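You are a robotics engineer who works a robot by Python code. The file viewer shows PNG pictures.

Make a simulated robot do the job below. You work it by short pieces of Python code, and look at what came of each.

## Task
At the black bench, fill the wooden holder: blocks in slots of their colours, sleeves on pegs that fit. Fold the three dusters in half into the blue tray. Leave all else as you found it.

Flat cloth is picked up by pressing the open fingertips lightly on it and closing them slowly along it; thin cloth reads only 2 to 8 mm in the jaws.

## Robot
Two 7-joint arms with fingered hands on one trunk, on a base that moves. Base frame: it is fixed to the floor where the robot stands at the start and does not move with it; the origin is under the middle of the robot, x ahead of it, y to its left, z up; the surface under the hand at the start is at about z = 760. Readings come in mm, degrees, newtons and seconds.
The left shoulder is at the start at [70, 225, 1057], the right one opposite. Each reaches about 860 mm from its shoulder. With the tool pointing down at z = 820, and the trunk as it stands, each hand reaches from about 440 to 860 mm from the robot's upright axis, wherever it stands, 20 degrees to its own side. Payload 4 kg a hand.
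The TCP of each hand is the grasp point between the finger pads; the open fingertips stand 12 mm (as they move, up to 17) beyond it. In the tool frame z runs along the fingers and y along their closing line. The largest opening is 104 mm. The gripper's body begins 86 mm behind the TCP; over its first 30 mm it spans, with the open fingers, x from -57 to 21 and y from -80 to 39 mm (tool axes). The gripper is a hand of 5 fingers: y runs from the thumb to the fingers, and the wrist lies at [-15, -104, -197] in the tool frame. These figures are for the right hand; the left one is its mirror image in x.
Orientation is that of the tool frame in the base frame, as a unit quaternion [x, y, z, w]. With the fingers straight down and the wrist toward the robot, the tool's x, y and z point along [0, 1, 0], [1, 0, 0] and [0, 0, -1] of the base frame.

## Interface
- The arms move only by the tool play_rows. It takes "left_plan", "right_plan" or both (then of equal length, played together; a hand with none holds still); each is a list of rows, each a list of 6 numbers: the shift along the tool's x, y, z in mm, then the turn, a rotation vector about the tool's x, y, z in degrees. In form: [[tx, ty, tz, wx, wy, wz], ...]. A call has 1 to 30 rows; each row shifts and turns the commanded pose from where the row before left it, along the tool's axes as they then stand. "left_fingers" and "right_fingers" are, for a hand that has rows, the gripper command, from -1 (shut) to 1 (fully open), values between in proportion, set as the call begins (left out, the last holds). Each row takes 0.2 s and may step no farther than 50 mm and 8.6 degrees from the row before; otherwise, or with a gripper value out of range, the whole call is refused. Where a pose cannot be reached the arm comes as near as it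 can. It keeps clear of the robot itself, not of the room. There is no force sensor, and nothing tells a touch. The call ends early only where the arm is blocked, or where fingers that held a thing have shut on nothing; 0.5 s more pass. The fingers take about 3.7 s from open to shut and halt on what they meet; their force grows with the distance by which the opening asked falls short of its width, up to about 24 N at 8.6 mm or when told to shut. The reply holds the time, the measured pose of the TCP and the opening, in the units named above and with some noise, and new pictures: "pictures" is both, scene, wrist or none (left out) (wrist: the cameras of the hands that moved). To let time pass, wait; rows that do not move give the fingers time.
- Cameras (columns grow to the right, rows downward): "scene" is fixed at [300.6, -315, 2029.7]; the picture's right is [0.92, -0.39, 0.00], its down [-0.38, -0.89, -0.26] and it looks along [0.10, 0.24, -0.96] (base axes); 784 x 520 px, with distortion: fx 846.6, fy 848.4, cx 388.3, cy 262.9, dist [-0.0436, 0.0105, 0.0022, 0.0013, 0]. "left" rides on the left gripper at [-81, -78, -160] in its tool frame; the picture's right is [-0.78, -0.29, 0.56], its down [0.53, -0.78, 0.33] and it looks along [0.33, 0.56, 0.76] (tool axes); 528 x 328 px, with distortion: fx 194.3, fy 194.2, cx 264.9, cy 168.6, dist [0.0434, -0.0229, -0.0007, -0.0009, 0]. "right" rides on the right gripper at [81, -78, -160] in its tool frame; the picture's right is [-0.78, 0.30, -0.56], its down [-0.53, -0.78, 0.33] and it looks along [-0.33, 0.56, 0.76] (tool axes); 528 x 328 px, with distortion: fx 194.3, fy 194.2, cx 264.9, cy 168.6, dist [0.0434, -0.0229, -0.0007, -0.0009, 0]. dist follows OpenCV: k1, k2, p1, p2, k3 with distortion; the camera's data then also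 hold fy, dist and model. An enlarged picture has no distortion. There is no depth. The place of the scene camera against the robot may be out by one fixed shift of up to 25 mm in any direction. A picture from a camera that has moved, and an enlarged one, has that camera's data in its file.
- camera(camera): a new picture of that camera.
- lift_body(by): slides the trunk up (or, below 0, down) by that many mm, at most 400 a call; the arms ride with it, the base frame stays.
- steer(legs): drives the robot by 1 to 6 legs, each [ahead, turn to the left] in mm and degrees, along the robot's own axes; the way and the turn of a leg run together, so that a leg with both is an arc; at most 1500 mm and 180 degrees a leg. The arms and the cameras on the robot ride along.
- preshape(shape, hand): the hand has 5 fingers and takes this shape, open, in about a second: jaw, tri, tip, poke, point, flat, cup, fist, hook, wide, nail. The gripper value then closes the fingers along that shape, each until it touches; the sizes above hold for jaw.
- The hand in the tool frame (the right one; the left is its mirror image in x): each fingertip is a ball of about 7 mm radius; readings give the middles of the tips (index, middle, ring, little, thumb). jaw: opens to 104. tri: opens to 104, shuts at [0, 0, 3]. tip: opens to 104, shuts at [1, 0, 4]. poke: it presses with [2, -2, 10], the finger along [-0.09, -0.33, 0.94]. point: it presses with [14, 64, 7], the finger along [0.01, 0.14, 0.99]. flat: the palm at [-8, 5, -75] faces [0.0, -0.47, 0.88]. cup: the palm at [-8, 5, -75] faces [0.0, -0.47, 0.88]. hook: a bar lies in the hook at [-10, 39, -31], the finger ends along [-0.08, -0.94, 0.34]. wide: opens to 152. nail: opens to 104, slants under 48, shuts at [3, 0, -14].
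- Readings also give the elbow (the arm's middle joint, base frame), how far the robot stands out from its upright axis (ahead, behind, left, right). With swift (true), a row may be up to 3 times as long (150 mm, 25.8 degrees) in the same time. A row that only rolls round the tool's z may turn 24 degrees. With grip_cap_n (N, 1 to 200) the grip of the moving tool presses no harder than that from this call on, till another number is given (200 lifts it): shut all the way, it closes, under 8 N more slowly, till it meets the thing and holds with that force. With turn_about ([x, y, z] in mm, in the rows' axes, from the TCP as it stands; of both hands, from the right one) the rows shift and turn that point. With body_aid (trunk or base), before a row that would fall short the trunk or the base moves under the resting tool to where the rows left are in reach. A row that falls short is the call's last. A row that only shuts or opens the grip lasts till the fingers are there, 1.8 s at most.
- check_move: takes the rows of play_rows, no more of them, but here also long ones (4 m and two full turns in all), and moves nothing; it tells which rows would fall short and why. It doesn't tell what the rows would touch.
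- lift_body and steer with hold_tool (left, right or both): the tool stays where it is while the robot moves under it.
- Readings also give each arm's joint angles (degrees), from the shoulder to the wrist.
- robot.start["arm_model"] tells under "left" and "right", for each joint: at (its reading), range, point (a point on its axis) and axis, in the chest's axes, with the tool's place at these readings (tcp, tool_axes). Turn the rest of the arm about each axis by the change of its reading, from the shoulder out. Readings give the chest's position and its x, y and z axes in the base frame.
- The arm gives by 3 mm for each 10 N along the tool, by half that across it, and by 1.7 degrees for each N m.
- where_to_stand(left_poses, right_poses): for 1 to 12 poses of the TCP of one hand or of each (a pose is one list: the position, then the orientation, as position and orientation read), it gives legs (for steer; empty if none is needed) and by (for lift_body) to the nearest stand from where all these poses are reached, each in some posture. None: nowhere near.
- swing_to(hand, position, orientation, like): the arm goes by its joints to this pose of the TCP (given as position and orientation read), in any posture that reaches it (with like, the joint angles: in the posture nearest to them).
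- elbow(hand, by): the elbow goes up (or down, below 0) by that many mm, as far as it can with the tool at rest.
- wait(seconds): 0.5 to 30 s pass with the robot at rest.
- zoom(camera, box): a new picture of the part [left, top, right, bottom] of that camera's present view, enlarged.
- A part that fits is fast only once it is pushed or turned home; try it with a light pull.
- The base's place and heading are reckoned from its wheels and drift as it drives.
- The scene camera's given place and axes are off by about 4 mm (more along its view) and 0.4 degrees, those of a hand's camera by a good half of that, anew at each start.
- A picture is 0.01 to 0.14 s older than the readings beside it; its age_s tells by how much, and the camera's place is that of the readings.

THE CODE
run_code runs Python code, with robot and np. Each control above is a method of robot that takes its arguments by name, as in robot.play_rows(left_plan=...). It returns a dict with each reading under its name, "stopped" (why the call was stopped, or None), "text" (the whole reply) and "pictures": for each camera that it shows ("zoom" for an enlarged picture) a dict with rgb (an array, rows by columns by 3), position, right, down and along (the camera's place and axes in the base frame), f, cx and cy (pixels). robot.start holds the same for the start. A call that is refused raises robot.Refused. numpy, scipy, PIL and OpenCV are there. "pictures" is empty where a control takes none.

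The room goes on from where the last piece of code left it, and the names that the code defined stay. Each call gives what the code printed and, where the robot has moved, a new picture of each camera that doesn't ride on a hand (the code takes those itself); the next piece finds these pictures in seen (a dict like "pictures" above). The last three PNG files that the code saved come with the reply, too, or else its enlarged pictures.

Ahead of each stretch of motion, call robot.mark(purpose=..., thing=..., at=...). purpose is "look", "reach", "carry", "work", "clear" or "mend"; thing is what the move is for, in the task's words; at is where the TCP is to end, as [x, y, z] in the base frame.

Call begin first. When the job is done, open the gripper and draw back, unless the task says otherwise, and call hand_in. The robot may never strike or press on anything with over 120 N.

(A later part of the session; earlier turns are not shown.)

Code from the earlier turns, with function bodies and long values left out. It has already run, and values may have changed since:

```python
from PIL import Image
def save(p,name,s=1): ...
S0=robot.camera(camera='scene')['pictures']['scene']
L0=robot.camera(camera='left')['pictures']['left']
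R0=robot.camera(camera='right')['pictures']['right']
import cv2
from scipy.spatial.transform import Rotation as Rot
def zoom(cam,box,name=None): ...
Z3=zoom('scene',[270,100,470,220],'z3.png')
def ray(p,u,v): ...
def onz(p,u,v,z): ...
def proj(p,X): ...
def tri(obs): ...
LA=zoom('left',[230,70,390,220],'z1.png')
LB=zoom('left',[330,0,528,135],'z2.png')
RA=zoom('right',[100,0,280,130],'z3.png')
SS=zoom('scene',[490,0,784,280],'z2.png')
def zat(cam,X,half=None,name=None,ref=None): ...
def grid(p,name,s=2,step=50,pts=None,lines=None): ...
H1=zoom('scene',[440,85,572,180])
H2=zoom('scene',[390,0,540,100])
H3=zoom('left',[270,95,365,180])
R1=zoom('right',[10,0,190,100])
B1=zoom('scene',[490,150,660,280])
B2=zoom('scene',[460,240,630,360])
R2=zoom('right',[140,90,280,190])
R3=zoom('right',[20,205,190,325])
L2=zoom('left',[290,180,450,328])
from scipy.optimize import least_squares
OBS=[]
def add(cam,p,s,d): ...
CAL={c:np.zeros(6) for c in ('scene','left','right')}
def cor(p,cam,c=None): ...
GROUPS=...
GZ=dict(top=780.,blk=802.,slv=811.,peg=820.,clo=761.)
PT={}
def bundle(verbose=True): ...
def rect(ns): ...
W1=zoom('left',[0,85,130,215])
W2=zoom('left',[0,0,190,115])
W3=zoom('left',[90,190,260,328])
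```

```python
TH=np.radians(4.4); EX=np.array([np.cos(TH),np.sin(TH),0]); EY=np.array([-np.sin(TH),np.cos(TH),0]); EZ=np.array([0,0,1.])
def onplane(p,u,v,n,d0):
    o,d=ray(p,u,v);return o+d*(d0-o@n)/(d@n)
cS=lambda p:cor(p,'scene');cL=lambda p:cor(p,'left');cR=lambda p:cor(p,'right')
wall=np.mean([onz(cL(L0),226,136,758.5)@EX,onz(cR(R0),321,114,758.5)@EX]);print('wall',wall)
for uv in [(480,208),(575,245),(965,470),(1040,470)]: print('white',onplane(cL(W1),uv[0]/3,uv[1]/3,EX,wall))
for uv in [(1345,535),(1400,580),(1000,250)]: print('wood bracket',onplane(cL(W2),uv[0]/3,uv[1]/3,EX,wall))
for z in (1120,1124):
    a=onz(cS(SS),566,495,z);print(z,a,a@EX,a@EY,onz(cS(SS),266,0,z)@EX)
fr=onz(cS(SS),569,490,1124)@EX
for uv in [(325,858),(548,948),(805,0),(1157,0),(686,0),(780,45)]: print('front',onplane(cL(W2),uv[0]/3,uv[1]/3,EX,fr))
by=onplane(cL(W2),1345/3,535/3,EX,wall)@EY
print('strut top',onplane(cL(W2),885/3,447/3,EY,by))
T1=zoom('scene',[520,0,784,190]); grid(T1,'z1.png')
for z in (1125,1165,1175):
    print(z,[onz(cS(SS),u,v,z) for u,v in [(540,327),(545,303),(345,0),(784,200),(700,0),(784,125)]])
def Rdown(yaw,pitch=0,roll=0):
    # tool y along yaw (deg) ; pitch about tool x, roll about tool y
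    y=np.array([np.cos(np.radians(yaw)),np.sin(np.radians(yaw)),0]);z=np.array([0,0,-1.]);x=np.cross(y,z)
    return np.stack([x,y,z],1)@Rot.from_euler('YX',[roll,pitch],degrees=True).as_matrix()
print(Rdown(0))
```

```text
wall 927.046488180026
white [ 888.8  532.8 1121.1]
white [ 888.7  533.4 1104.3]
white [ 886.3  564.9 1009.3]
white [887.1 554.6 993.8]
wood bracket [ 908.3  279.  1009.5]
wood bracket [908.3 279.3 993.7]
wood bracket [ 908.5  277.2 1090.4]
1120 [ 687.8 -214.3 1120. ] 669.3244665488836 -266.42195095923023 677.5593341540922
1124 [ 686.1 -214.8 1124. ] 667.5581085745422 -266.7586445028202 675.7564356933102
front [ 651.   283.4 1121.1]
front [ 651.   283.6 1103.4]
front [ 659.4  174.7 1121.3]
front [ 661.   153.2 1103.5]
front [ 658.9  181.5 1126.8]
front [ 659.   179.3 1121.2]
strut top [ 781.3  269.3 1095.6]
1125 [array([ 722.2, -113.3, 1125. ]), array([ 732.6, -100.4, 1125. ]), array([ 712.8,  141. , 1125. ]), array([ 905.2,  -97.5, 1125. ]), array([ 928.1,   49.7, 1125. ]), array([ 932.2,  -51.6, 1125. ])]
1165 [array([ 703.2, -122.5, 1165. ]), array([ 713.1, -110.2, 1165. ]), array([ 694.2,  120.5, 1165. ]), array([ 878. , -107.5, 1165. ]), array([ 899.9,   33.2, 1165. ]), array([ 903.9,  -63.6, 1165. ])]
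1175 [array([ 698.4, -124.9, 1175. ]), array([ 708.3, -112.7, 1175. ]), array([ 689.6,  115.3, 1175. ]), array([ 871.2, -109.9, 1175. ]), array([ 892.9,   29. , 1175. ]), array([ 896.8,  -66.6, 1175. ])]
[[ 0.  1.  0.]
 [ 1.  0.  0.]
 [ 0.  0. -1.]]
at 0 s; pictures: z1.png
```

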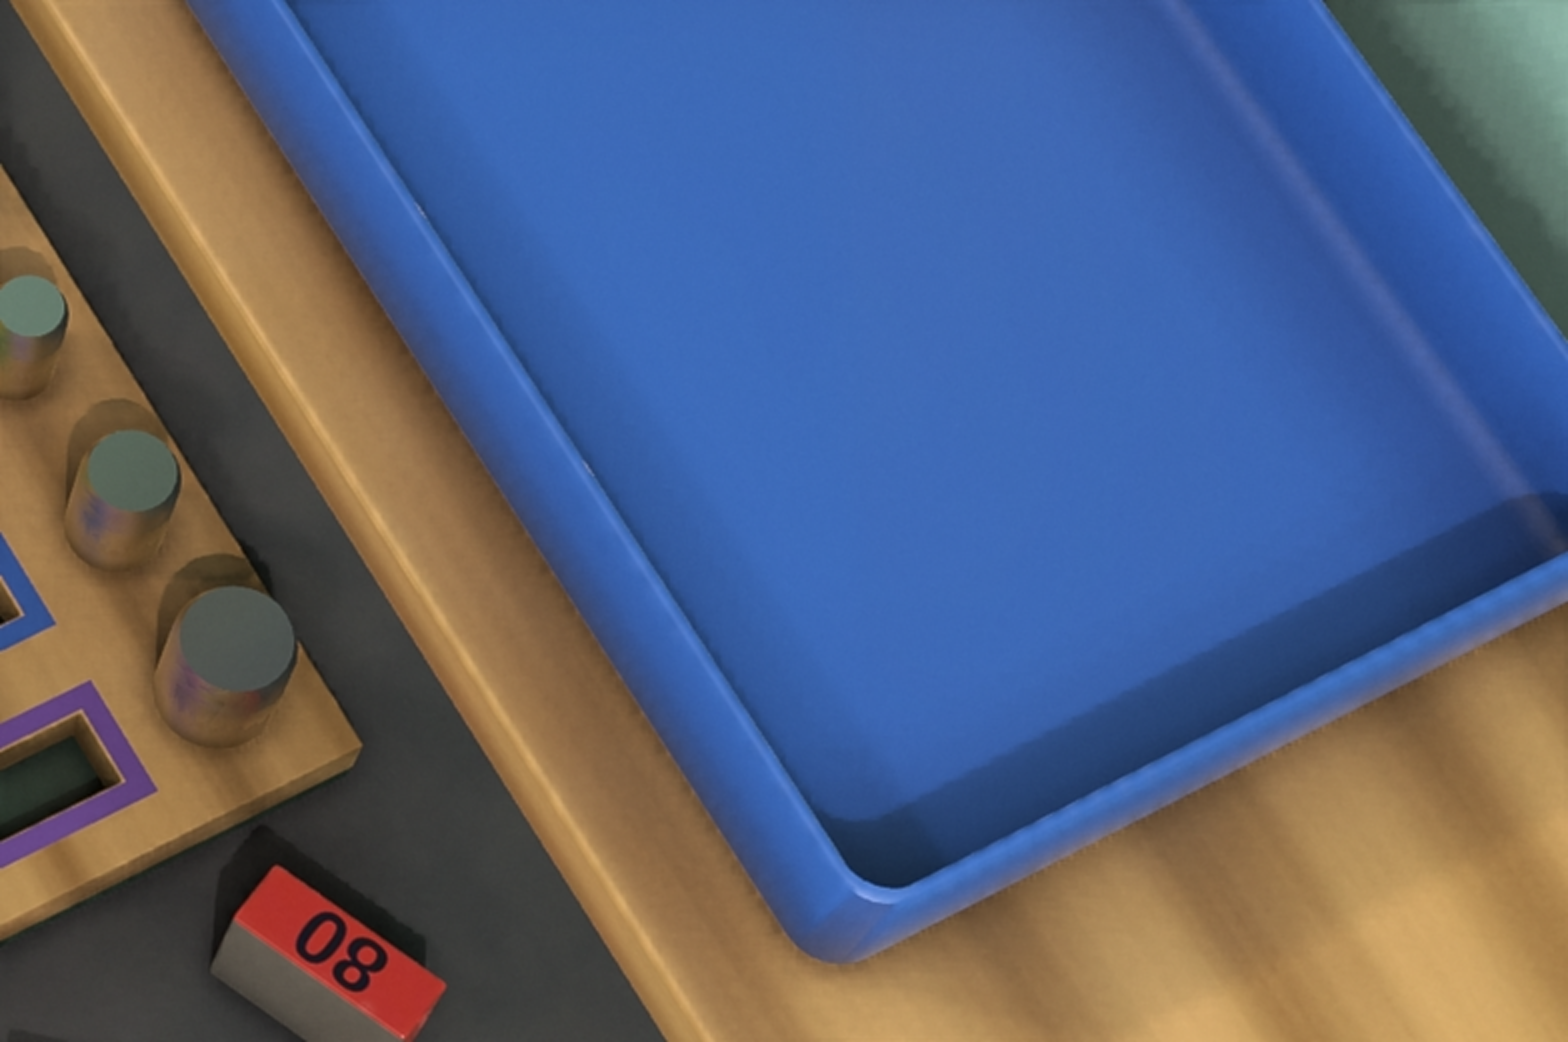

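```python
def dia(p,s,a,b,z): 
    return round(np.linalg.norm(onz(p,a[0]/s,a[1]/s,z)-onz(p,b[0]/s,b[1]/s,z)),1)
z=808.7
print('s6',dia(cS(B1),2,(701,730),(942,730),z),dia(cS(B1),2,(720,730),(924,730),z))
print('s5',dia(cS(B2),2,(608,277),(832,277),z),dia(cS(B2),2,(627,277),(813,277),z))
print('s4',dia(cS(B1),2,(1152,792),(1324,792),z),dia(cS(B1),2,(1170,792),(1307,792),z))
print('s3',dia(cS(B2),2,(183,601),(339,601),z),dia(cS(B2),2,(203,601),(320,601),z))
print('s2',dia(cS(B1),2,(1140,522),(1252,522),z),dia(cS(B1),2,(1157,522),(1235,522),z))
print('s1',dia(cS(Z3),1,(371,231),(411.5,231),z),dia(cS(Z3),1,(379,231),(403.5,231),z))
z=815.4
print('p6',dia(cS(H1),2,(1092,333),(1324,333),z),'p5',dia(cS(H2),2,(1322,877),(1492,877),z),'p4',dia(cS(H2),2,(1147,562),(1277,562),z),'p3',dia(cS(H2),2,(975,254),(1065,254),z))
print('bases',dia(cS(H1),2,(1041,435),(1290,435),781),dia(cS(H2),2,(1108,675),(1259,675),781),dia(cS(H2),2,(940,370),(1053,370),781),dia(cS(H2),2,(774,75),(855,75),781))
print('bench edge',[onz(cS(S0),u/2,v/2,758.5)@EX for u,v in [(402,105),(560,410),(800,880)]])
AM=robot.start['arm_model']
def fk(hand,q):
    m=AM[hand];R=np.eye(3);t=np.zeros(3);pts=[]
    for i in range(7):
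        P=np.array(m['point'][i]);pts.append(R@P+t)
        Ri=Rot.from_rotvec(np.array(m['axis'][i])*np.radians(q[i]-m['at'][i])).as_matrix()
        t=t+R@(P-Ri@P);R=R@Ri
    return R@np.array(m['tcp'])+t,R@np.array(m['tool_axes']).T,np.array(pts)
def ik(hand,p,R,base=(0,0,0),cz=1057,q0=None):
    Rb=Rot.from_euler('z',base[2],degrees=True).as_matrix()
    pl=Rb.T@(np.array(p,float)-np.array([base[0],base[1],cz]));Rl=Rb.T@R
    m=AM[hand];lo,hi=np.array(m['range']).T;q0=np.array(m['at'] if q0 is None else q0)
    def f(q):
        a,b,_=fk(hand,q);return np.concatenate([a-pl,Rot.from_matrix(Rl.T@b).as_rotvec()*300,(q-q0)*0.01])
    s=least_squares(f,np.clip(q0,lo+3,hi-3),bounds=(lo+2,hi-2))
    pts=fk(hand,s.x)[2]@Rb.T+np.array([base[0],base[1],cz])
    return round(np.linalg.norm(s.fun[:6]),1),s.x,pts
SLOT={k:np.array([681.2,110.6,0])+EY*60.5*i for i,k in enumerate(['P','Bl','G','Y','O','R'])}
PEG={6-i:np.array([751.5,116.1,0])+EY*60.55*i for i in range(6)}
BLK={k:rect([k+str(i) for i in (1,2,3,4)]) for k in SLOT}
T=[]
for k in SLOT:
    c,_,_,a=BLK[k];yw=a-90 if a>-45 else a+90
    T.append(('get'+k,[c[0],c[1],790],yw));T.append(('put'+k,SLOT[k]+EZ*800,-85.6))
for i in PEG:
    T.append(('gets%d'%i,PT['s%d'%i]*[1,1,0]+EZ*798,-20));T.append(('puts%d'%i,PEG[i]+EZ*830,4))
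for b in (0,-15,-22,-30):
    print(b,[(n,r[0],int(r[1][3])) for n,p,yw in T for r in [ik('left',p,Rdown(yw),(0,0,b))] if r[0]>1 or r[1][3]<30 or r[1][3]>130])
```

```text
s6 45.4 38.4
s5 38.4 31.9
s4 32.3 25.7
s3 26.4 19.8
s2 21.3 14.8
s1 16.0 9.7
p6 33.2 p5 26.0 p4 20.1 p3 14.1
bases 36.6 24.0 18.1 13.1
bench edge [np.float64(328.28534298848774), np.float64(330.0277871245119), np.float64(329.37612721277867)]
0 [('getG', np.float64(6.4), 33), ('getY', np.float64(34.8), 7), ('putY', np.float64(0.0), 27), ('putO', np.float64(3.7), 7), ('putR', np.float64(19.7), 7), ('gets4', np.float64(41.5), 10), ('gets2', np.float64(37.2), 7)]
-15 [('getBl', np.float64(0.0), 131), ('putR', np.float64(0.0), 29), ('gets1', np.float64(0.0), 138)]
-22 [('getBl', np.float64(0.0), 134), ('gets1', np.float64(1.6), 141)]
-30 [('getP', np.float64(0.0), 131), ('getBl', np.float64(0.0), 137), ('gets1', np.float64(17.0), 141)]
at 0 s; pictures: none, as the robot has not moved
```

```python
from scipy.ndimage import map_coordinates, gaussian_filter
from scipy.spatial.transform import Slerp
def seg(a,b,n=12,m=0.12):
    a=np.array(a,float);b=np.array(b,float);t=np.linspace(m,1-m,n)[:,None]
    return a+(b-a)*t,np.tile((b-a)/np.linalg.norm(b-a),(n,1))
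def circ(c,r,n=40,a0=0,a1=360):
    t=np.radians(np.linspace(a0,a1,n,endpoint=False));o=np.zeros(n)
    return np.array(c)+r*np.stack([np.cos(t),np.sin(t),o],1),np.stack([-np.sin(t),np.cos(t),o],1)
def cat(l): return np.concatenate([x[0] for x in l]),np.concatenate([x[1] for x in l])
def rectE(c,ex,ey,L,W,nl=14,nw=7):
    P=[c+ex*L/2*a+ey*W/2*b for a,b in [(1,1),(1,-1),(-1,-1),(-1,1)]]
    return cat([seg(P[i],P[(i+1)%4],nw if i%2==0 else nl) for i in range(4)])
def find_edges(p,X,D,rng_mm,thr=4):
    if '_g' not in p: p['_g']=gaussian_filter(np.sqrt(p['rgb'].astype(float))*16,(0.8,0.8,0))
    g=p['_g'];H,W=g.shape[:2]
    uv=proj(p,X);t=proj(p,X+D*0.5)-uv;t/=np.linalg.norm(t,axis=1)[:,None];n=np.stack([-t[:,1],t[:,0]],1)
    mmpp=((X-p['position'])@p['along'])/p['f'];out=[]
    for i in range(len(X)):
        r=max(rng_mm/mmpp[i],2)
        if mmpp[i]<=0 or not(r+3<uv[i,0]<W-r-4 and r+3<uv[i,1]<H-r-4): continue
        s=np.arange(-r,r+.01,.25);Q=uv[i]+s[:,None,None]*n[i]+np.arange(-2,2.1,1)[None,:,None]*t[i]
        pr=np.stack([map_coordinates(g[...,c],[Q[...,1],Q[...,0]],order=1).mean(1) for c in range(3)],1)
        d=np.linalg.norm(pr[4:]-pr[:-4],axis=1);j=np.argmax(d*(1-0.3*(s[2:-2]/r)**2))
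        if d[j]<thr or j==0 or j==len(d)-1: continue
        a=slice(max(j-4,0),j+5);w=np.maximum(d[a]-0.6*d[j],0)
        out.append((i,uv[i]+n[i]*(s[2:-2][a]@w/w.sum()),n[i],mmpp[i]))
    return out
def xf(x,X,c):
    return Rot.from_rotvec(np.radians(x[3:])).apply(X-c)+c+x[:3]
def fit(views,c,sig,x0=None,rngs=(3,1.5,0.8),verbose=True):
    # views: list of (picture,X,D); x = shift(3), rotvec deg(3) about c
    x=np.zeros(6) if x0 is None else np.array(x0,float);xp=x.copy();sig=np.array(sig,float)
    for rg in rngs:
        E=[]
        for p,X,D in views:
            e=find_edges(p,xf(x,X,c),Rot.from_rotvec(np.radians(x[3:])).apply(D),rg)
            if e: E.append((p,X[[k[0] for k in e]],np.array([k[1] for k in e]),np.array([k[2] for k in e]),np.array([k[3] for k in e])))
        def f(x): return np.concatenate([((proj(p,xf(x,X,c))-uv)*n).sum(1)*m/0.2 for p,X,uv,n,m in E]+[(x-xp)/sig])
        x=least_squares(f,x,loss='cauchy',f_scale=max(1,rg)).x
    r=f(x)[:-6]*0.2
    if verbose: print('fit',np.round(x,2).tolist(),'n',len(r),'inl',int((abs(r)<0.35).sum()),'med',round(float(np.median(abs(r))),2))
    return x
def show(p,name,X=None,s=2):
    im=cv2.resize(p['rgb'],None,fx=s,fy=s,interpolation=cv2.INTER_CUBIC).copy()
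    if X is not None:
        for q in proj(p,X):
            if np.all(np.abs(q)<3000): cv2.circle(im,(int(((q[0]+.5)*s-.5)*16),int(((q[1]+.5)*s-.5)*16)),22,(0,255,255),-1,cv2.LINE_AA,4)
    if name: Image.fromarray(im).save(name)
    return im
ZT=780.5
def holderE(keys=None): return cat([rectE(SLOT[k]+EZ*ZT,EX,EY,78.2,40) for k in (keys or SLOT)])
HE=holderE();HC=SLOT['G']+EZ*ZT
PL=[10,10,.01,.01,.01,2]
for p in (cS(H1),cS(H2),cL(H3),cL(LA),cR(R1)): fit([(p,*HE)],HC,PL)
# ---- motion
ST=dict(robot.start)
def pose(h,r=None):
    r=r or ST;return np.array(r[h+'_position'],float),Rot.from_quat(r[h+'_orientation']).as_matrix()
CMD={h:pose(h) for h in ('left','right')}
def upd(r,sync=False):
    ST.update({k:v for k,v in r.items() if k not in('pictures',)})
    if sync:
        for h in CMD: CMD[h]=pose(h)
    return r
def path(h,wps,v=42,w=7.5,rnd=25,n=None,ease=True):
    # wps: list of (p,R); corners rounded; returns list of poses, one a row
    P=[CMD[h][0]]+[np.array(a[0],float) for a in wps];Rs=[CMD[h][1]]
    for a in wps: Rs.append(Rs[-1] if a[1] is None else a[1])
    cost=[max(np.linalg.norm(P[i+1]-P[i])/(wps[i][2] if len(wps[i])>2 else v),np.degrees(Rot.from_matrix(Rs[i].T@Rs[i+1]).magnitude())/w,1e-3) for i in range(len(wps))]
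    T=np.concatenate([[0],np.cumsum(cost)]);sl=Slerp(T,Rot.from_matrix(np.array(Rs)));P=np.array(P)
    n=n or max(1,int(np.ceil(T[-1]-1e-6))+(1 if ease and T[-1]>2 else 0))
    u=np.arange(1,n+1)/n
    if ease and n>3:
        sp=np.ones(n);sp[0]=sp[-1]=0.5;u=np.cumsum(sp)/sp.sum()
    out=[]
    for t in np.clip(u*T[-1],0,T[-1]):
        hw=min(rnd/v,t,T[-1]-t);ts=t+np.linspace(-hw,hw,7)
        out.append((np.array([np.interp(ts,T,P[:,k]).mean() for k in range(3)]),sl(t).as_matrix()))
    return out
def torows(h,poses):
    p,R=CMD[h];rows=[]
    for p2,R2 in poses:
        rows.append([float(x) for x in np.concatenate([R.T@(p2-p),np.degrees(Rot.from_matrix(R.T@R2).as_rotvec())])]);p,R=p2,R2
    return rows
def rep(hs):
    for h in hs:
        p,R=pose(h);print(h,'at',p,'err',p-CMD[h][0],'rot err',np.degrees(Rot.from_matrix(R@CMD[h][1].T).as_rotvec()),'w',ST[h+'_grip_width'],'elbow',ST[h+'_elbow'],'q',ST[h+'_joint angles'],'cz',ST['chest position'][2])
def play(plans,g=None,quiet=False,**kw):
    N=len(next(iter(plans.values())))
    for a in range(0,N,30):
        args=dict(kw)
        for h,ps in plans.items():
            args[h+'_plan']=torows(h,ps[a:a+30])
            if g is not None and a==0: args[h+'_fingers']=float(g[h] if isinstance(g,dict) else g)
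        r=upd(robot.play_rows(**args))
        for h,ps in plans.items(): CMD[h]=ps[a:a+30][-1]
        if r['stopped']:
            print('STOPPED',r['stopped']);rep(plans);print(r['text'][:600]);raise RuntimeError('stopped')
    if not quiet: rep(plans)
    return r
def go(h,wps,g=None,kw={},**k): return play({h:path(h,wps,**k)},g,**kw)
def gw(w): return float(np.clip(w/52-1,-1,1))
def chk(plans):
    r=robot.check_move(**{h+'_plan':torows(h,ps) for h,ps in plans.items()});print(r['text'][:700]);return r
for b in (-18,):
    for n,p,yw in T+[('getY2',[659.5,-3,790],53.7),('s1b',[476,168,795],-50)]:
        r=ik('left',p,Rdown(yw),(0,0,b));print(n,r[0],r[1].astype(int),r[2][3].astype(int))
```

```text
fit [-0.14, 0.15, 0.0, 0.0, -0.0, 0.06] n 103 inl 96 med 0.12
fit [0.21, 0.16, 0.0, 0.22, -0.0, 0.02] n 122 inl 114 med 0.1
fit [0.43, 0.14, 0.0, -0.0, -0.0, -0.05] n 114 inl 113 med 0.13
fit [0.53, 0.17, 0.0, 0.0, -0.52, -0.09] n 179 inl 156 med 0.07
fit [-0.62, 0.1, 0.0, 0.0, -0.0, 0.18] n 50 inl 43 med 0.12
getP 0.0 [ 60  34 -71 121  52 -70  29] [427 276 924]
putP 0.0 [ 56  43 -38  66  88 -83 -57] [408 335 935]
getBl 0.0 [ 66  96 -83 132 106 -46 -44] [ 225  510 1065]
putBl 0.0 [ 53  49 -34  66  91 -86 -62] [391 365 938]
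getG 0.0 [ 72   9 -72  65  38 -73  54] [445 126 963]
putG 0.0 [ 51  53 -31  63  93 -89 -69] [377 388 944]
getY 0.0 [  69   20  -44   41   85 -101  -92] [451 200 959]
putY 0.0 [ 50  57 -28  58  95 -92 -76] [366 404 952]
getO 0.0 [ 35  66 -33  97 102 -76 -57] [319 447 953]
putO 0.0 [ 52  59 -28  49  95 -96 -85] [363 413 964]
getR 0.0 [ 71  26 -68  68  32 -90  82] [451 228 966]
putR 0.0 [  59   59  -30   34   91 -101  -97] [373 410 983]
gets6 0.0 [ 70  25 -67  72  44 -69  43] [451 221 961]
puts6 0.0 [ 69  45 -61  80  44 -76  52] [423 335 979]
gets5 0.0 [ 67  27 -68  90  39 -78  56] [445 236 949]
puts5 0.0 [ 66  53 -59  82  48 -73  48] [401 375 983]
gets4 0.0 [ 76   9 -66  39  48 -59  29] [452 126 989]
puts4 0.0 [ 64  61 -58  83  52 -69  42] [376 409 991]
gets3 0.0 [ 65  26 -71 106  35 -90  69] [441 227 935]
puts3 0.0 [ 62  67 -57  81  57 -64  36] [ 352  436 1001]
gets2 0.0 [ 75  15 -64  42  50 -59  24] [457 161 985]
puts2 0.0 [ 61  72 -57  78  64 -59  28] [ 330  455 1012]
gets1 0.0 [ 58  88 -73 140  45 -59  61] [ 261  498 1048]
puts1 0.0 [ 60  76 -56  72  71 -56  18] [ 315  467 1020]
getY2 0.0 [  71   22  -72   75   37 -112  113] [453 202 965]
s1b 0.0 [ 60  92 -75 131  73 -41  12] [ 244  504 1059]
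at 0 s; pictures: none, as the robot has not moved
```

```python
def fit(views,c,sig,x0=None,rngs=(3,1.5,0.8),verbose=True):
    xp=np.zeros(6) if x0 is None else np.array(x0,float);x=xp.copy();sig=np.array(sig,float);fr=sig>0.05
    def full(y): z=xp.copy();z[fr]=y;return z
    for rg in rngs:
        E=[]
        for p,X,D in views:
            e=find_edges(p,xf(x,X,c),Rot.from_rotvec(np.radians(x[3:])).apply(D),rg)
            if e: E.append((p,X[[k[0] for k in e]],np.array([k[1] for k in e]),np.array([k[2] for k in e]),np.array([k[3] for k in e])))
        def f(y): return np.concatenate([((proj(p,xf(full(y),X,c))-uv)*n).sum(1)*m/0.2 for p,X,uv,n,m in E]+[(y-xp[fr])/sig[fr]])
        x=full(least_squares(f,x[fr],loss='cauchy',f_scale=max(1,rg)).x)
    r=f(x[fr])[:-fr.sum()]*0.2
    if verbose: print('fit',np.round(x,2).tolist(),'n',len(r),'inl',int((abs(r)<0.35).sum()),'med',round(float(np.median(abs(r))),2))
    return x
robot.mark(purpose='reach',thing='green block',at=[660,-207,790])
r=upd(robot.steer(legs=[[0,-18]]),True);print(r['text'])
r=upd(robot.preshape(shape='tri',hand='left'),True);print(r['text'])
L1=robot.camera(camera='left')['pictures']['left'];show(cL(L1),'l.png',HE[0],3)
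Rr=robot.camera(camera='right')['pictures']['right'];show(cR(Rr),'r.png',HE[0],2)
```

```text
time_s: 2.0
left_position: [570.5, 6.7, 953.1]
left_orientation: [0.811, 0.585, -0.001, 0.0]
left_grip_width: 103.7
left_shape: jaw
left_fingertips: [[-6.6, 59.0, 3.1], [10.7, 59.3, 4.5], [27.8, 59.9, 0.2], [42.9, 56.4, -18.5], [0.6, -59.1, 2.3]]
left_joint angles: [77.3, 45.8, -56.3, 115.1, 58.3, -97.9, 56.9]
left_elbow: [434.0, 330.0, 1015.1]
right_position: [400.3, -363.6, 921.9]
right_orientation: [0.811, 0.586, -0.001, -0.001]
right_grip_width: 103.7
right_shape: jaw
right_fingertips: [[6.0, 58.1, 3.1], [-10.3, 59.3, 3.6], [-27.3, 59.3, -0.8], [-42.4, 56.8, -19.0], [-0.3, -59.4, 2.1]]
right_joint angles: [66.4, 54.5, -49.0, 126.1, 57.5, -97.2, 57.1]
right_elbow: [96.0, -543.0, 988.0]
trunk travel left (down, up): [-552.0, 388.0]
robot x, y, heading: [-3.0, -1.5, -18.3]
stands out: [620.0, 270.0, 530.0, 560.0]
chest position: [0.3, 0.2, 1057.0]
chest axes: [[0.9492, -0.3148, -0.0002], [0.3148, 0.9492, -0.0003], [0.0003, 0.0002, 1.0]]
time_s: 2.9
left_position: [570.4, 6.4, 953.2]
left_orientation: [0.811, 0.585, -0.001, 0.0]
left_grip_width: 102.0
left_shape: tri
left_fingertips: [[-8.2, 57.8, 2.9], [8.6, 59.6, 4.8], [25.3, -6.0, -50.6], [37.0, -7.8, -55.4], [0.6, -59.1, 2.3]]
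left_joint angles: [77.3, 45.8, -56.3, 115.1, 58.3, -97.9, 56.9]
left_elbow: [434.0, 330.0, 1015.1]
right_position: [400.1, -363.9, 921.9]
right_orientation: [0.811, 0.586, -0.001, -0.001]
right_grip_width: 103.7
right_shape: jaw
right_fingertips: [[6.0, 58.1, 3.1], [-10.3, 59.3, 3.6], [-27.3, 59.3, -0.8], [-42.4, 56.8, -19.0], [-0.3, -59.4, 2.1]]
right_joint angles: [66.4, 54.5, -49.0, 126.1, 57.5, -97.2, 57.1]
right_elbow: [96.0, -543.0, 988.0]
trunk travel left (down, up): [-552.0, 388.0]
robot x, y, heading: [-3.0, -1.5, -18.4]
stands out: [620.0, 270.0, 530.0, 560.0]
chest position: [0.2, 0.0, 1057.0]
chest axes: [[0.9491, -0.315, -0.0001], [0.315, 0.9491, 0.0], [0.0001, 0.0, 1.0]]
at 3 s; pictures: scene, l.png, r.png
```

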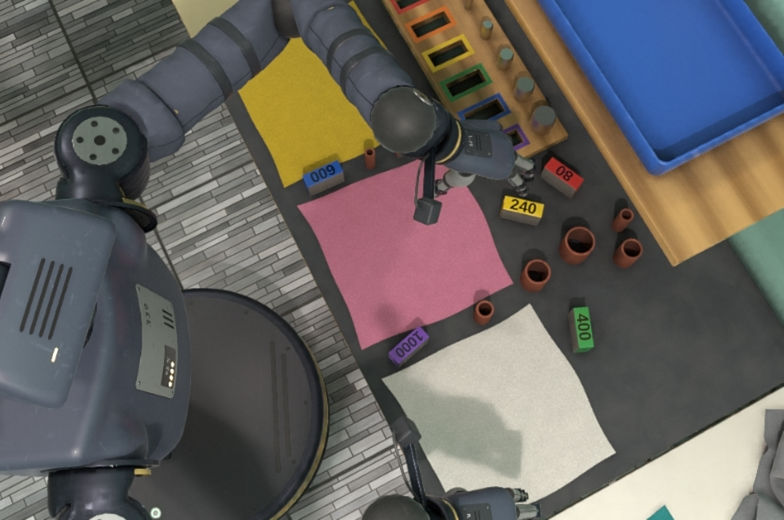

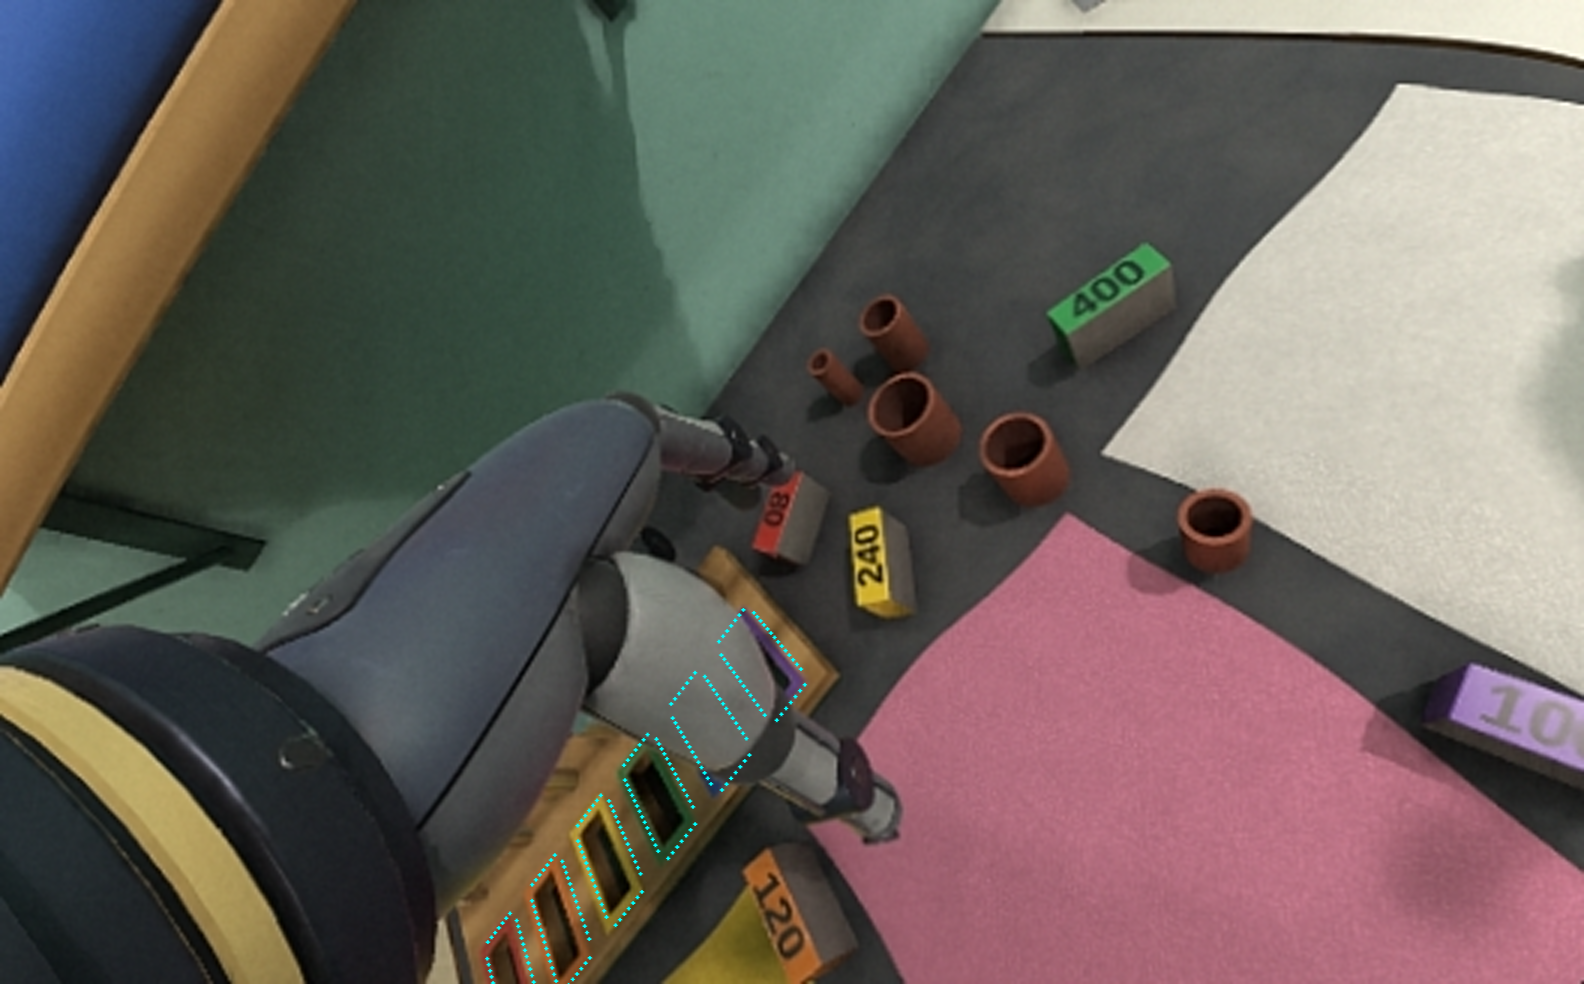

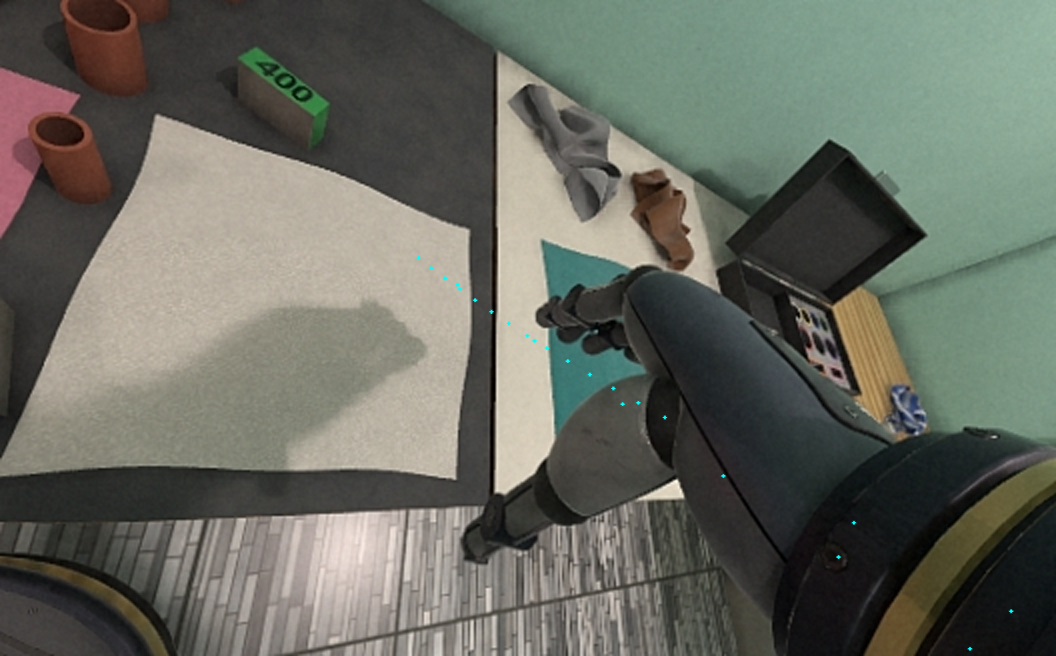

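```python
SD={1:(16.0,9.8),2:(21.2,14.9),3:(26.3,19.9),4:(32.3,25.9),5:(38.4,31.9),6:(44.8,38.3)}
PD={1:8,2:13,3:18,4:24,5:30,6:36.5}
KEYS=['P','Bl','G','Y','O','R']
X_=np.array([1.,0,0]);Y_=np.array([0,1.,0])
MOD={k:rectE(np.zeros(3),X_,Y_,59.8,21.8) for k in KEYS}
for i in SD: MOD['s%d'%i]=cat([circ([0,0,0],SD[i][0]/2,24),circ([0,0,0],SD[i][1]/2,24)])
MOD['H']=cat([rectE(Y_*60.5*i,X_,Y_,78.2,40,10,6) for i in range(6)])
for i in PD: MOD['p%d'%i]=circ([0,0,0],PD[i]/2-1.9,20)
OB={k:np.array([*BLK[k][0],800.5,BLK[k][3]]) for k in KEYS}
for i in SD: OB['s%d'%i]=np.array([*PT['s%d'%i],0.])
for i in PD: OB['p%d'%i]=np.array([*PEG[i][:2],815.4,0.])
OB['H']=np.array([681.2,110.6,780.5,4.4])
def Rz(a): return Rot.from_euler('z',a,degrees=True).as_matrix()
def place(k,o=None):
    o=OB[k] if o is None else o;R=Rz(o[3]);return MOD[k][0]@R.T+o[:3],MOD[k][1]@R.T
EP={0:np.zeros(3)};CUR=1
def wcam(p,cam,ep,c=None,e=None):
    q=cor(p,cam,c)
    if cam!='scene' and ep in EP:
        e=EP[ep] if e is None else e;R=Rz(e[2]);q['position']=R@q['position']+[e[0],e[1],0]
        for k in('right','down','along'): q[k]=R@q[k]
    return q
VIEWS=[]
def addv(cam,p,ep,objs):
    p['_g']=gaussian_filter(np.sqrt(p['rgb'].astype(float))*16,(0.8,0.8,0));VIEWS.append((cam,p,ep,objs))
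S=lambda *a:['s%d'%i for i in a]
for cam,p,objs in [('scene',H1,['H','p6']),('scene',H2,['H','p3','p4','p5']),('scene',B1,['Y','R']+S(2,4,6)),('scene',B2,['G']+S(3,5)),('scene',Z3,['O','Bl','s1']),
  ('left',H3,['H','p6','p5']),('left',LA,['H','Y']),('left',LB,S(2,4,5,6)),('left',L2,['O','s1']),('right',R1,['H','Y','R']),('right',R2,['G']+S(3,5)),('right',R3,['P']),('right',RA,S(2,4,6))]: addv(cam,p,0,objs)
def zq(cam,X,mm,cur=None):
    # enlarged picture about a point, mm = half height of the field
    ref=cur or (S0 if cam=='scene' else robot.camera(camera=cam)['pictures'][cam])
    u,v=proj(ref,X)[0];H,W=ref['rgb'].shape[:2];hh=max(mm*ref['f']/((np.array(X)-ref['position'])@ref['along']),H/12);hw=hh*W/H
    b=[max(0,u-hw),max(0,v-hh),min(W,u+hw),min(H,v+hh)]
    return zoom(cam,[int(round(a)) for a in b])
def ebundle(rngs=(2.0,1.0),verbose=True):
    cams=['scene','left','right'];names=sorted({k for v in VIEWS for k in v[3]});eps=list(EP)
    for rg in rngs:
        E=[]
        for cam,p,ep,objs in VIEWS:
            q=wcam(p,cam,ep)
            for k in objs:
                e=find_edges(q,*place(k),rg)
                if len(e)>4: E.append((cam,p,ep,k,np.array([a[0] for a in e]),np.array([a[1] for a in e]),np.array([a[2] for a in e]),np.array([a[3] for a in e])))
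        pid={id(v[1]):i for i,v in enumerate(VIEWS)};ob0=np.array([OB[k] for k in names])
        def un(x): return x[:18].reshape(3,6),x[18:18+3*len(eps)].reshape(-1,3),x[18+3*len(eps):].reshape(-1,4)
        def res(x):
            c,e,ob=un(x);Q={};W={k:MOD[k][0]@Rz(o[3]).T+o[:3] for k,o in zip(names,ob)};r=[]
            for cam,p,ep,k,ii,uv,n,m in E:
                if id(p) not in Q: Q[id(p)]=wcam(p,cam,ep,c[cams.index(cam)],e[eps.index(ep)] if ep in eps else None)
                r.append(((proj(Q[id(p)],W[k][ii])-uv)*n).sum(1)*m)
            return r
        def f(x):
            c,e,ob=un(x);r=[]
            for a in res(x):
                a=a/0.25;r.append(np.sign(a)*np.sqrt(np.log1p((a/max(1,rg))**2))*max(1,rg)*np.sqrt(6/max(len(a),6)))
            r+=[c[0,:3]/12,c[0,3:]/0.3,c[1,:3]/1.5,c[1,3:]/0.17,c[2,:3]/1.5,c[2,3:]/0.17,(e/[3,3,.4]).ravel(),((ob-ob0)/5).ravel()]
            for pre in (KEYS,S(1,2,3,4,5,6),['p%d'%i for i in PD]):
                z=np.array([o[2] for k,o in zip(names,ob) if k in pre]);r.append((z-z.mean())/0.1)
            return np.concatenate(r)
        x=least_squares(f,np.concatenate([CAL[c] for c in cams]+[EP[e] for e in eps]+[ob0.ravel()]),max_nfev=12,x_scale='jac').x
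        c,e,ob=un(x)
        for i,k in enumerate(cams): CAL[k]=c[i]
        for i,k in enumerate(eps): EP[k]=e[i]
        for k,o in zip(names,ob): OB[k]=o
    if verbose:
        print(' '.join('%s%s:%s %.2f|'%(e[0][0],e[2],e[3],np.median(abs(a))) for e,a in zip(E,res(x))))
        print({k:np.round(v,2).tolist() for k,v in CAL.items()},{k:np.round(v,2).tolist() for k,v in EP.items()})
        print({k:np.round(OB[k],1).tolist() for k in names})
new=[]
for cam,X,mm,objs in [('left',[660,-207,800],50,['G']),('left',[730,-100,808],75,S(2,4,5,6)),('left',[690,10,800],55,['Y','R']),('left',[540,-127,808],35,['s3']),('left',[655,310,780],110,['H']),('left',[552,169,800],50,['O']),('right',[660,-207,800],50,['G']),('right',[536,-127,808],40,['s3']),
   ('scene',[414,-130,800],50,['P']),('scene',[680,290,790],110,['H','p3','p4','p5'])]:
    p=zq(cam,X,mm);addv(cam,p,1,objs);new.append(VIEWS[-1])
import time;t=time.time();ebundle((3,1.5,0.8));print(time.time()-t)
def montage(ims,name,cols=2):
    h=max(i.shape[0] for i in ims);w=max(i.shape[1] for i in ims);rows=(len(ims)+cols-1)//cols
    M=np.zeros((h*rows,w*cols,3),np.uint8)
    for j,i in enumerate(ims): M[j//cols*h:j//cols*h+i.shape[0],j%cols*w:j%cols*w+i.shape[1]]=i
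    Image.fromarray(M).save(name)
def vshow(v,s=1.5): return show(wcam(v[1],v[0],v[2]),None,np.concatenate([place(k)[0] for k in v[3]]),s)
montage([vshow(v) for v in new[:6]],'m1.png');montage([vshow(v,1.5 if v[0]!='scene' else 1) for v in new[6:]],'m2.png')
```

```text
s0:H 0.08| s0:p6 0.16| s0:H 0.09| s0:p3 0.03| s0:p4 0.03| s0:p5 0.05| s0:Y 0.05| s0:R 0.10| s0:s2 0.09| s0:s4 0.10| s0:s6 0.22| s0:G 0.05| s0:s3 0.09| s0:s5 0.05| s0:O 0.11| s0:Bl 0.12| s0:s1 0.09| l0:H 0.09| l0:p6 0.12| l0:p5 0.09| l0:H 0.15| l0:Y 0.05| l0:s2 0.12| l0:s4 0.10| l0:s5 0.09| l0:s6 0.16| l0:O 0.07| l0:s1 0.10| r0:H 0.07| r0:Y 0.03| r0:R 0.15| r0:G 0.06| r0:s3 0.08| r0:s5 0.09| r0:P 0.18| r0:s2 0.11| r0:s4 0.10| r0:s6 0.16| l1:G 0.05| l1:s2 0.08| l1:s4 0.08| l1:s5 0.08| l1:s6 0.18| l1:Y 0.03| l1:R 0.06| l1:s3 0.06| l1:H 0.12| l1:O 0.07| r1:G 0.04| r1:s3 0.07| s1:P 0.19| s1:H 0.09| s1:p3 0.04| s1:p4 0.02| s1:p5 0.04|
{'scene': [2.6, 3.71, 7.57, 0.26, -0.09, -0.08], 'left': [0.03, 0.3, -0.14, 0.06, 0.04, -0.1], 'right': [0.48, -0.48, 0.52, -0.21, -0.01, 0.04]} {0: [-0.36, 0.97, 0.11]}
{'Bl': [396.5, 168.6, 800.6, 2.5], 'G': [659.7, -204.5, 800.6, 71.7], 'H': [679.6, 111.8, 781.4, 4.4], 'O': [550.8, 170.4, 800.6, -3.9], 'P': [413.7, -128.3, 800.6, 18.4], 'R': [740.1, 23.5, 800.6, -61.3], 'Y': [658.6, -1.1, 800.6, -36.8], 'p3': [735.8, 298.3, 816.0, 0.0], 'p4': [740.5, 238.0, 816.0, 0.0], 'p5': [745.2, 177.8, 816.0, -0.0], 'p6': [749.9, 117.6, 816.0, -0.6], 's1': [475.4, 169.2, 809.3, 0.0], 's2': [794.7, -76.5, 809.3, 10.9], 's3': [536.0, -124.9, 809.3, 6.6], 's4': [777.4, -127.0, 809.3, 5.1], 's5': [631.9, -104.0, 809.3, -0.1], 's6': [711.1, -85.7, 809.3, -1.1]}
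5.910417556762695
at 3 s; pictures: m1.png, m2.png
```

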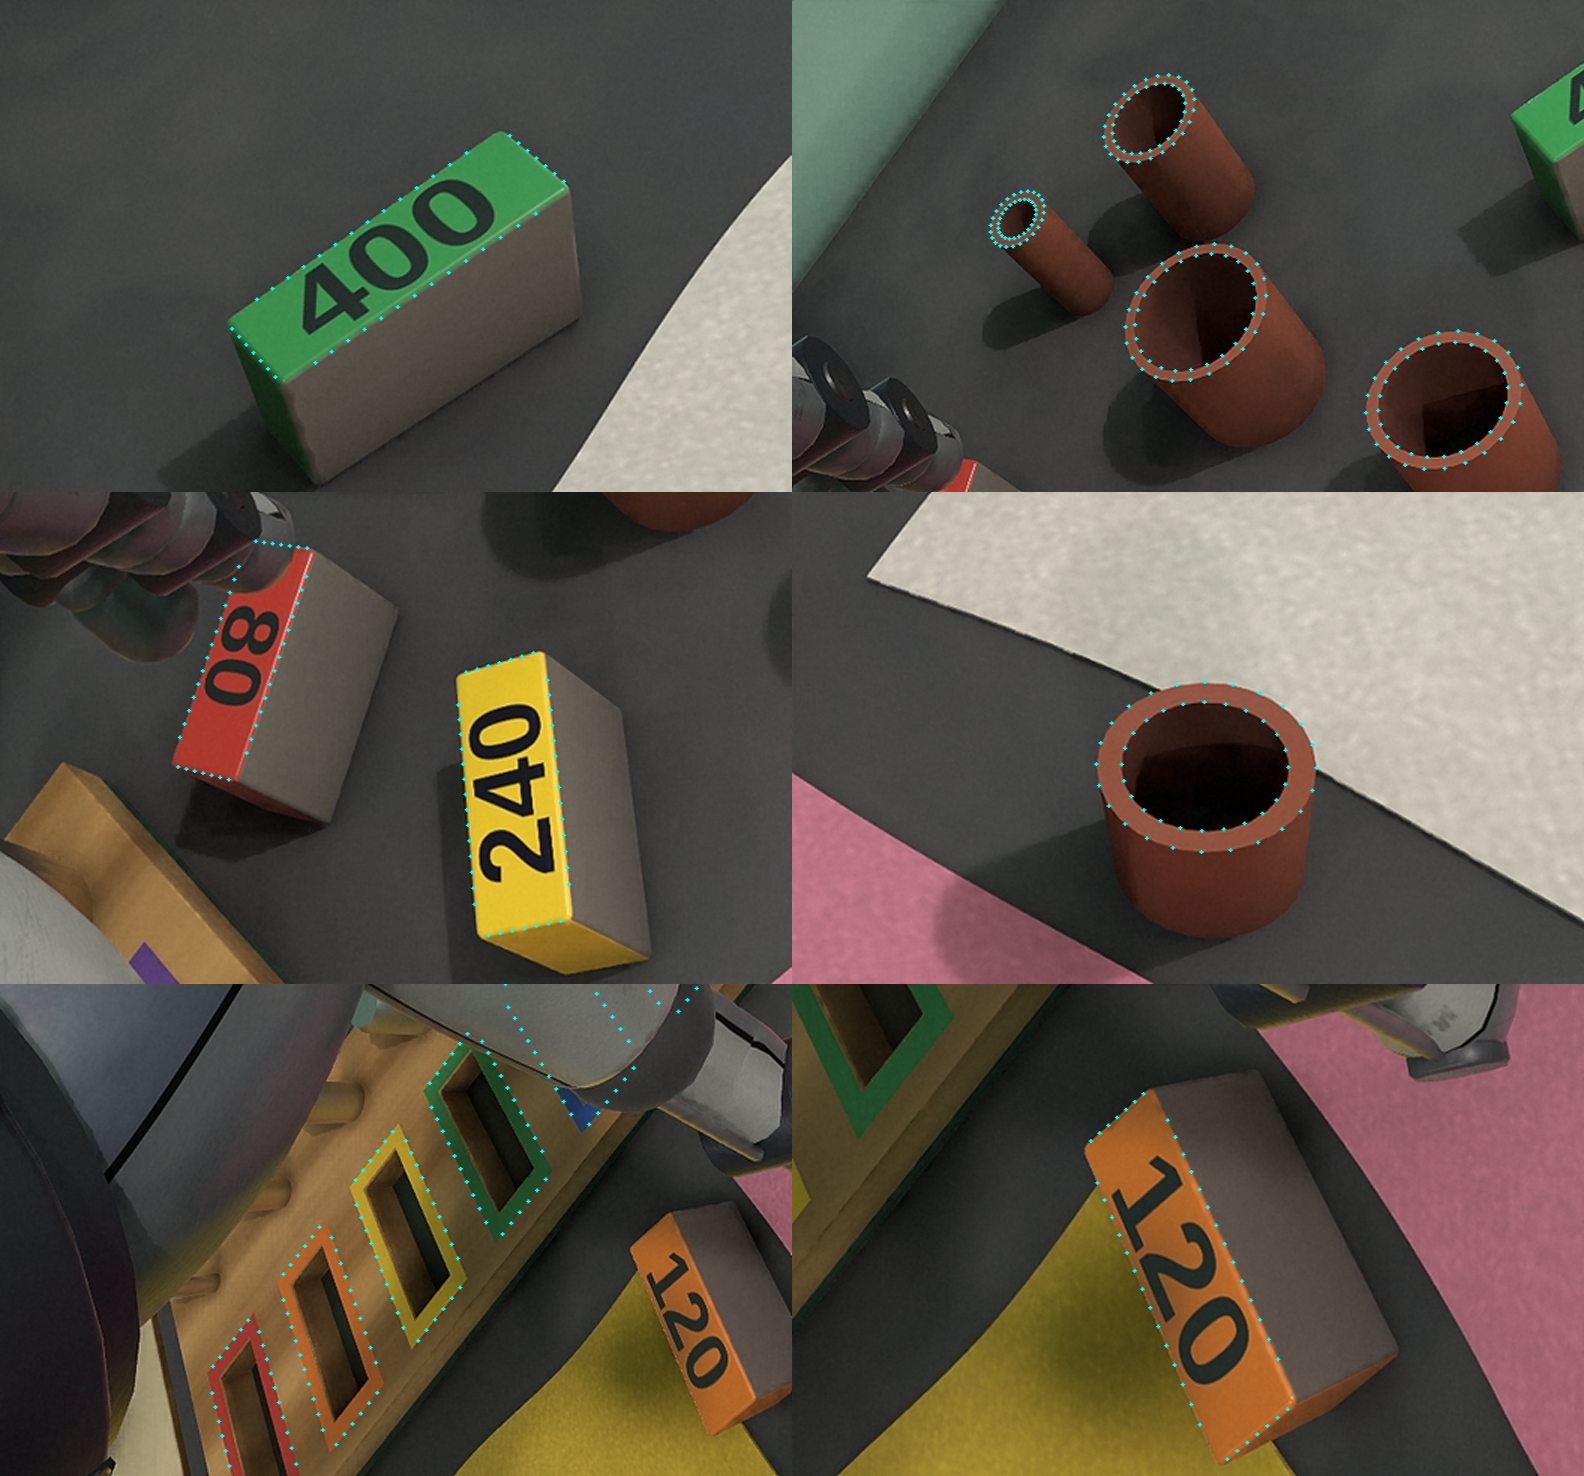

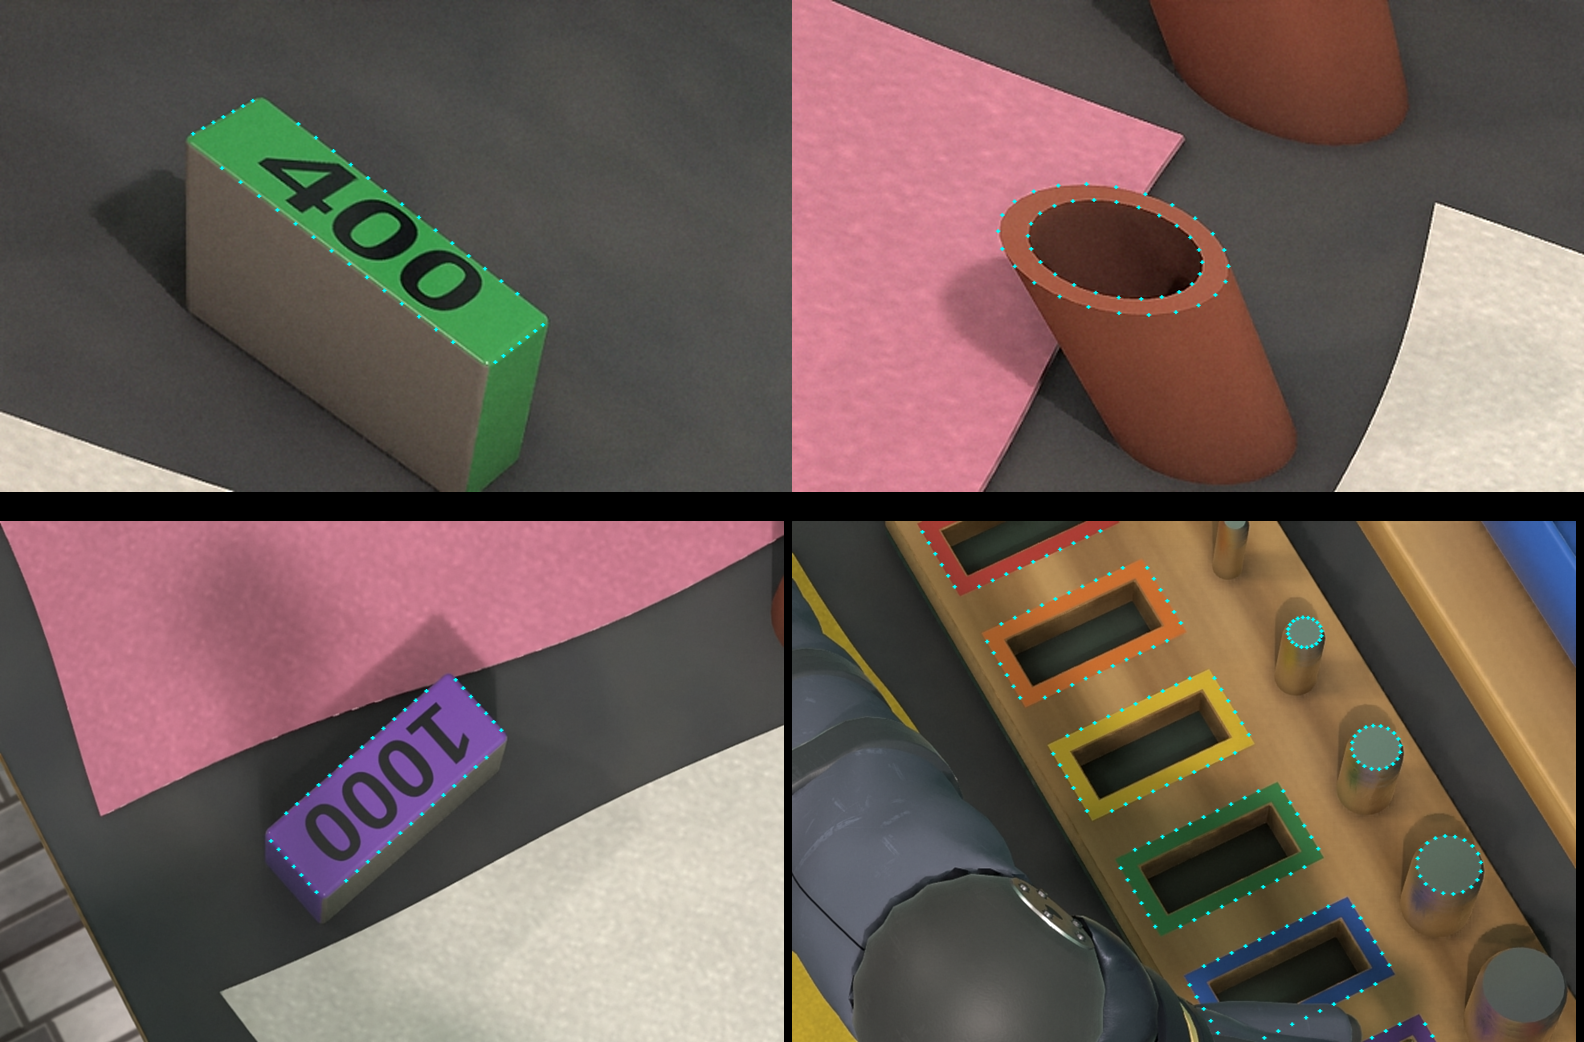

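```python
o=OB['G'];Rg=Rdown(o[3]-90)
robot.mark(purpose='reach',thing='green block',at=[o[0],o[1],792])
go('left',[([o[0]-8,o[1]+20,865],Rg),([o[0],o[1],828],Rg)],g=gw(46),v=32)
print(ST['left_fingertips'])
p=zq('left',o[:3],55);addv('left',p,1,['G']);a=VIEWS[-1]
p2=zq('scene',o[:3],70)
montage([vshow(a),p2['rgb'],show(robot.camera(camera='left')['pictures']['left'],None,None,1.5)],'m1.png')
```

```text
left at [ 660.  -204.8  827.4] err [ 0.3 -0.3 -0.6] rot err [ 0.   0.2 -0. ] w 46.0 elbow [452.0, 128.0, 978.0] q [74.8, 9.9, -69.5, 67.8, 39.6, -77.6, 53.8] cz 1057.2
[[-8.6, 30.0, 4.7], [8.8, 30.3, 4.0], [25.5, -7.2, -54.6], [35.9, -8.2, -62.2], [-0.4, -31.8, 2.7]]
at 5 s; pictures: scene, m1.png
```

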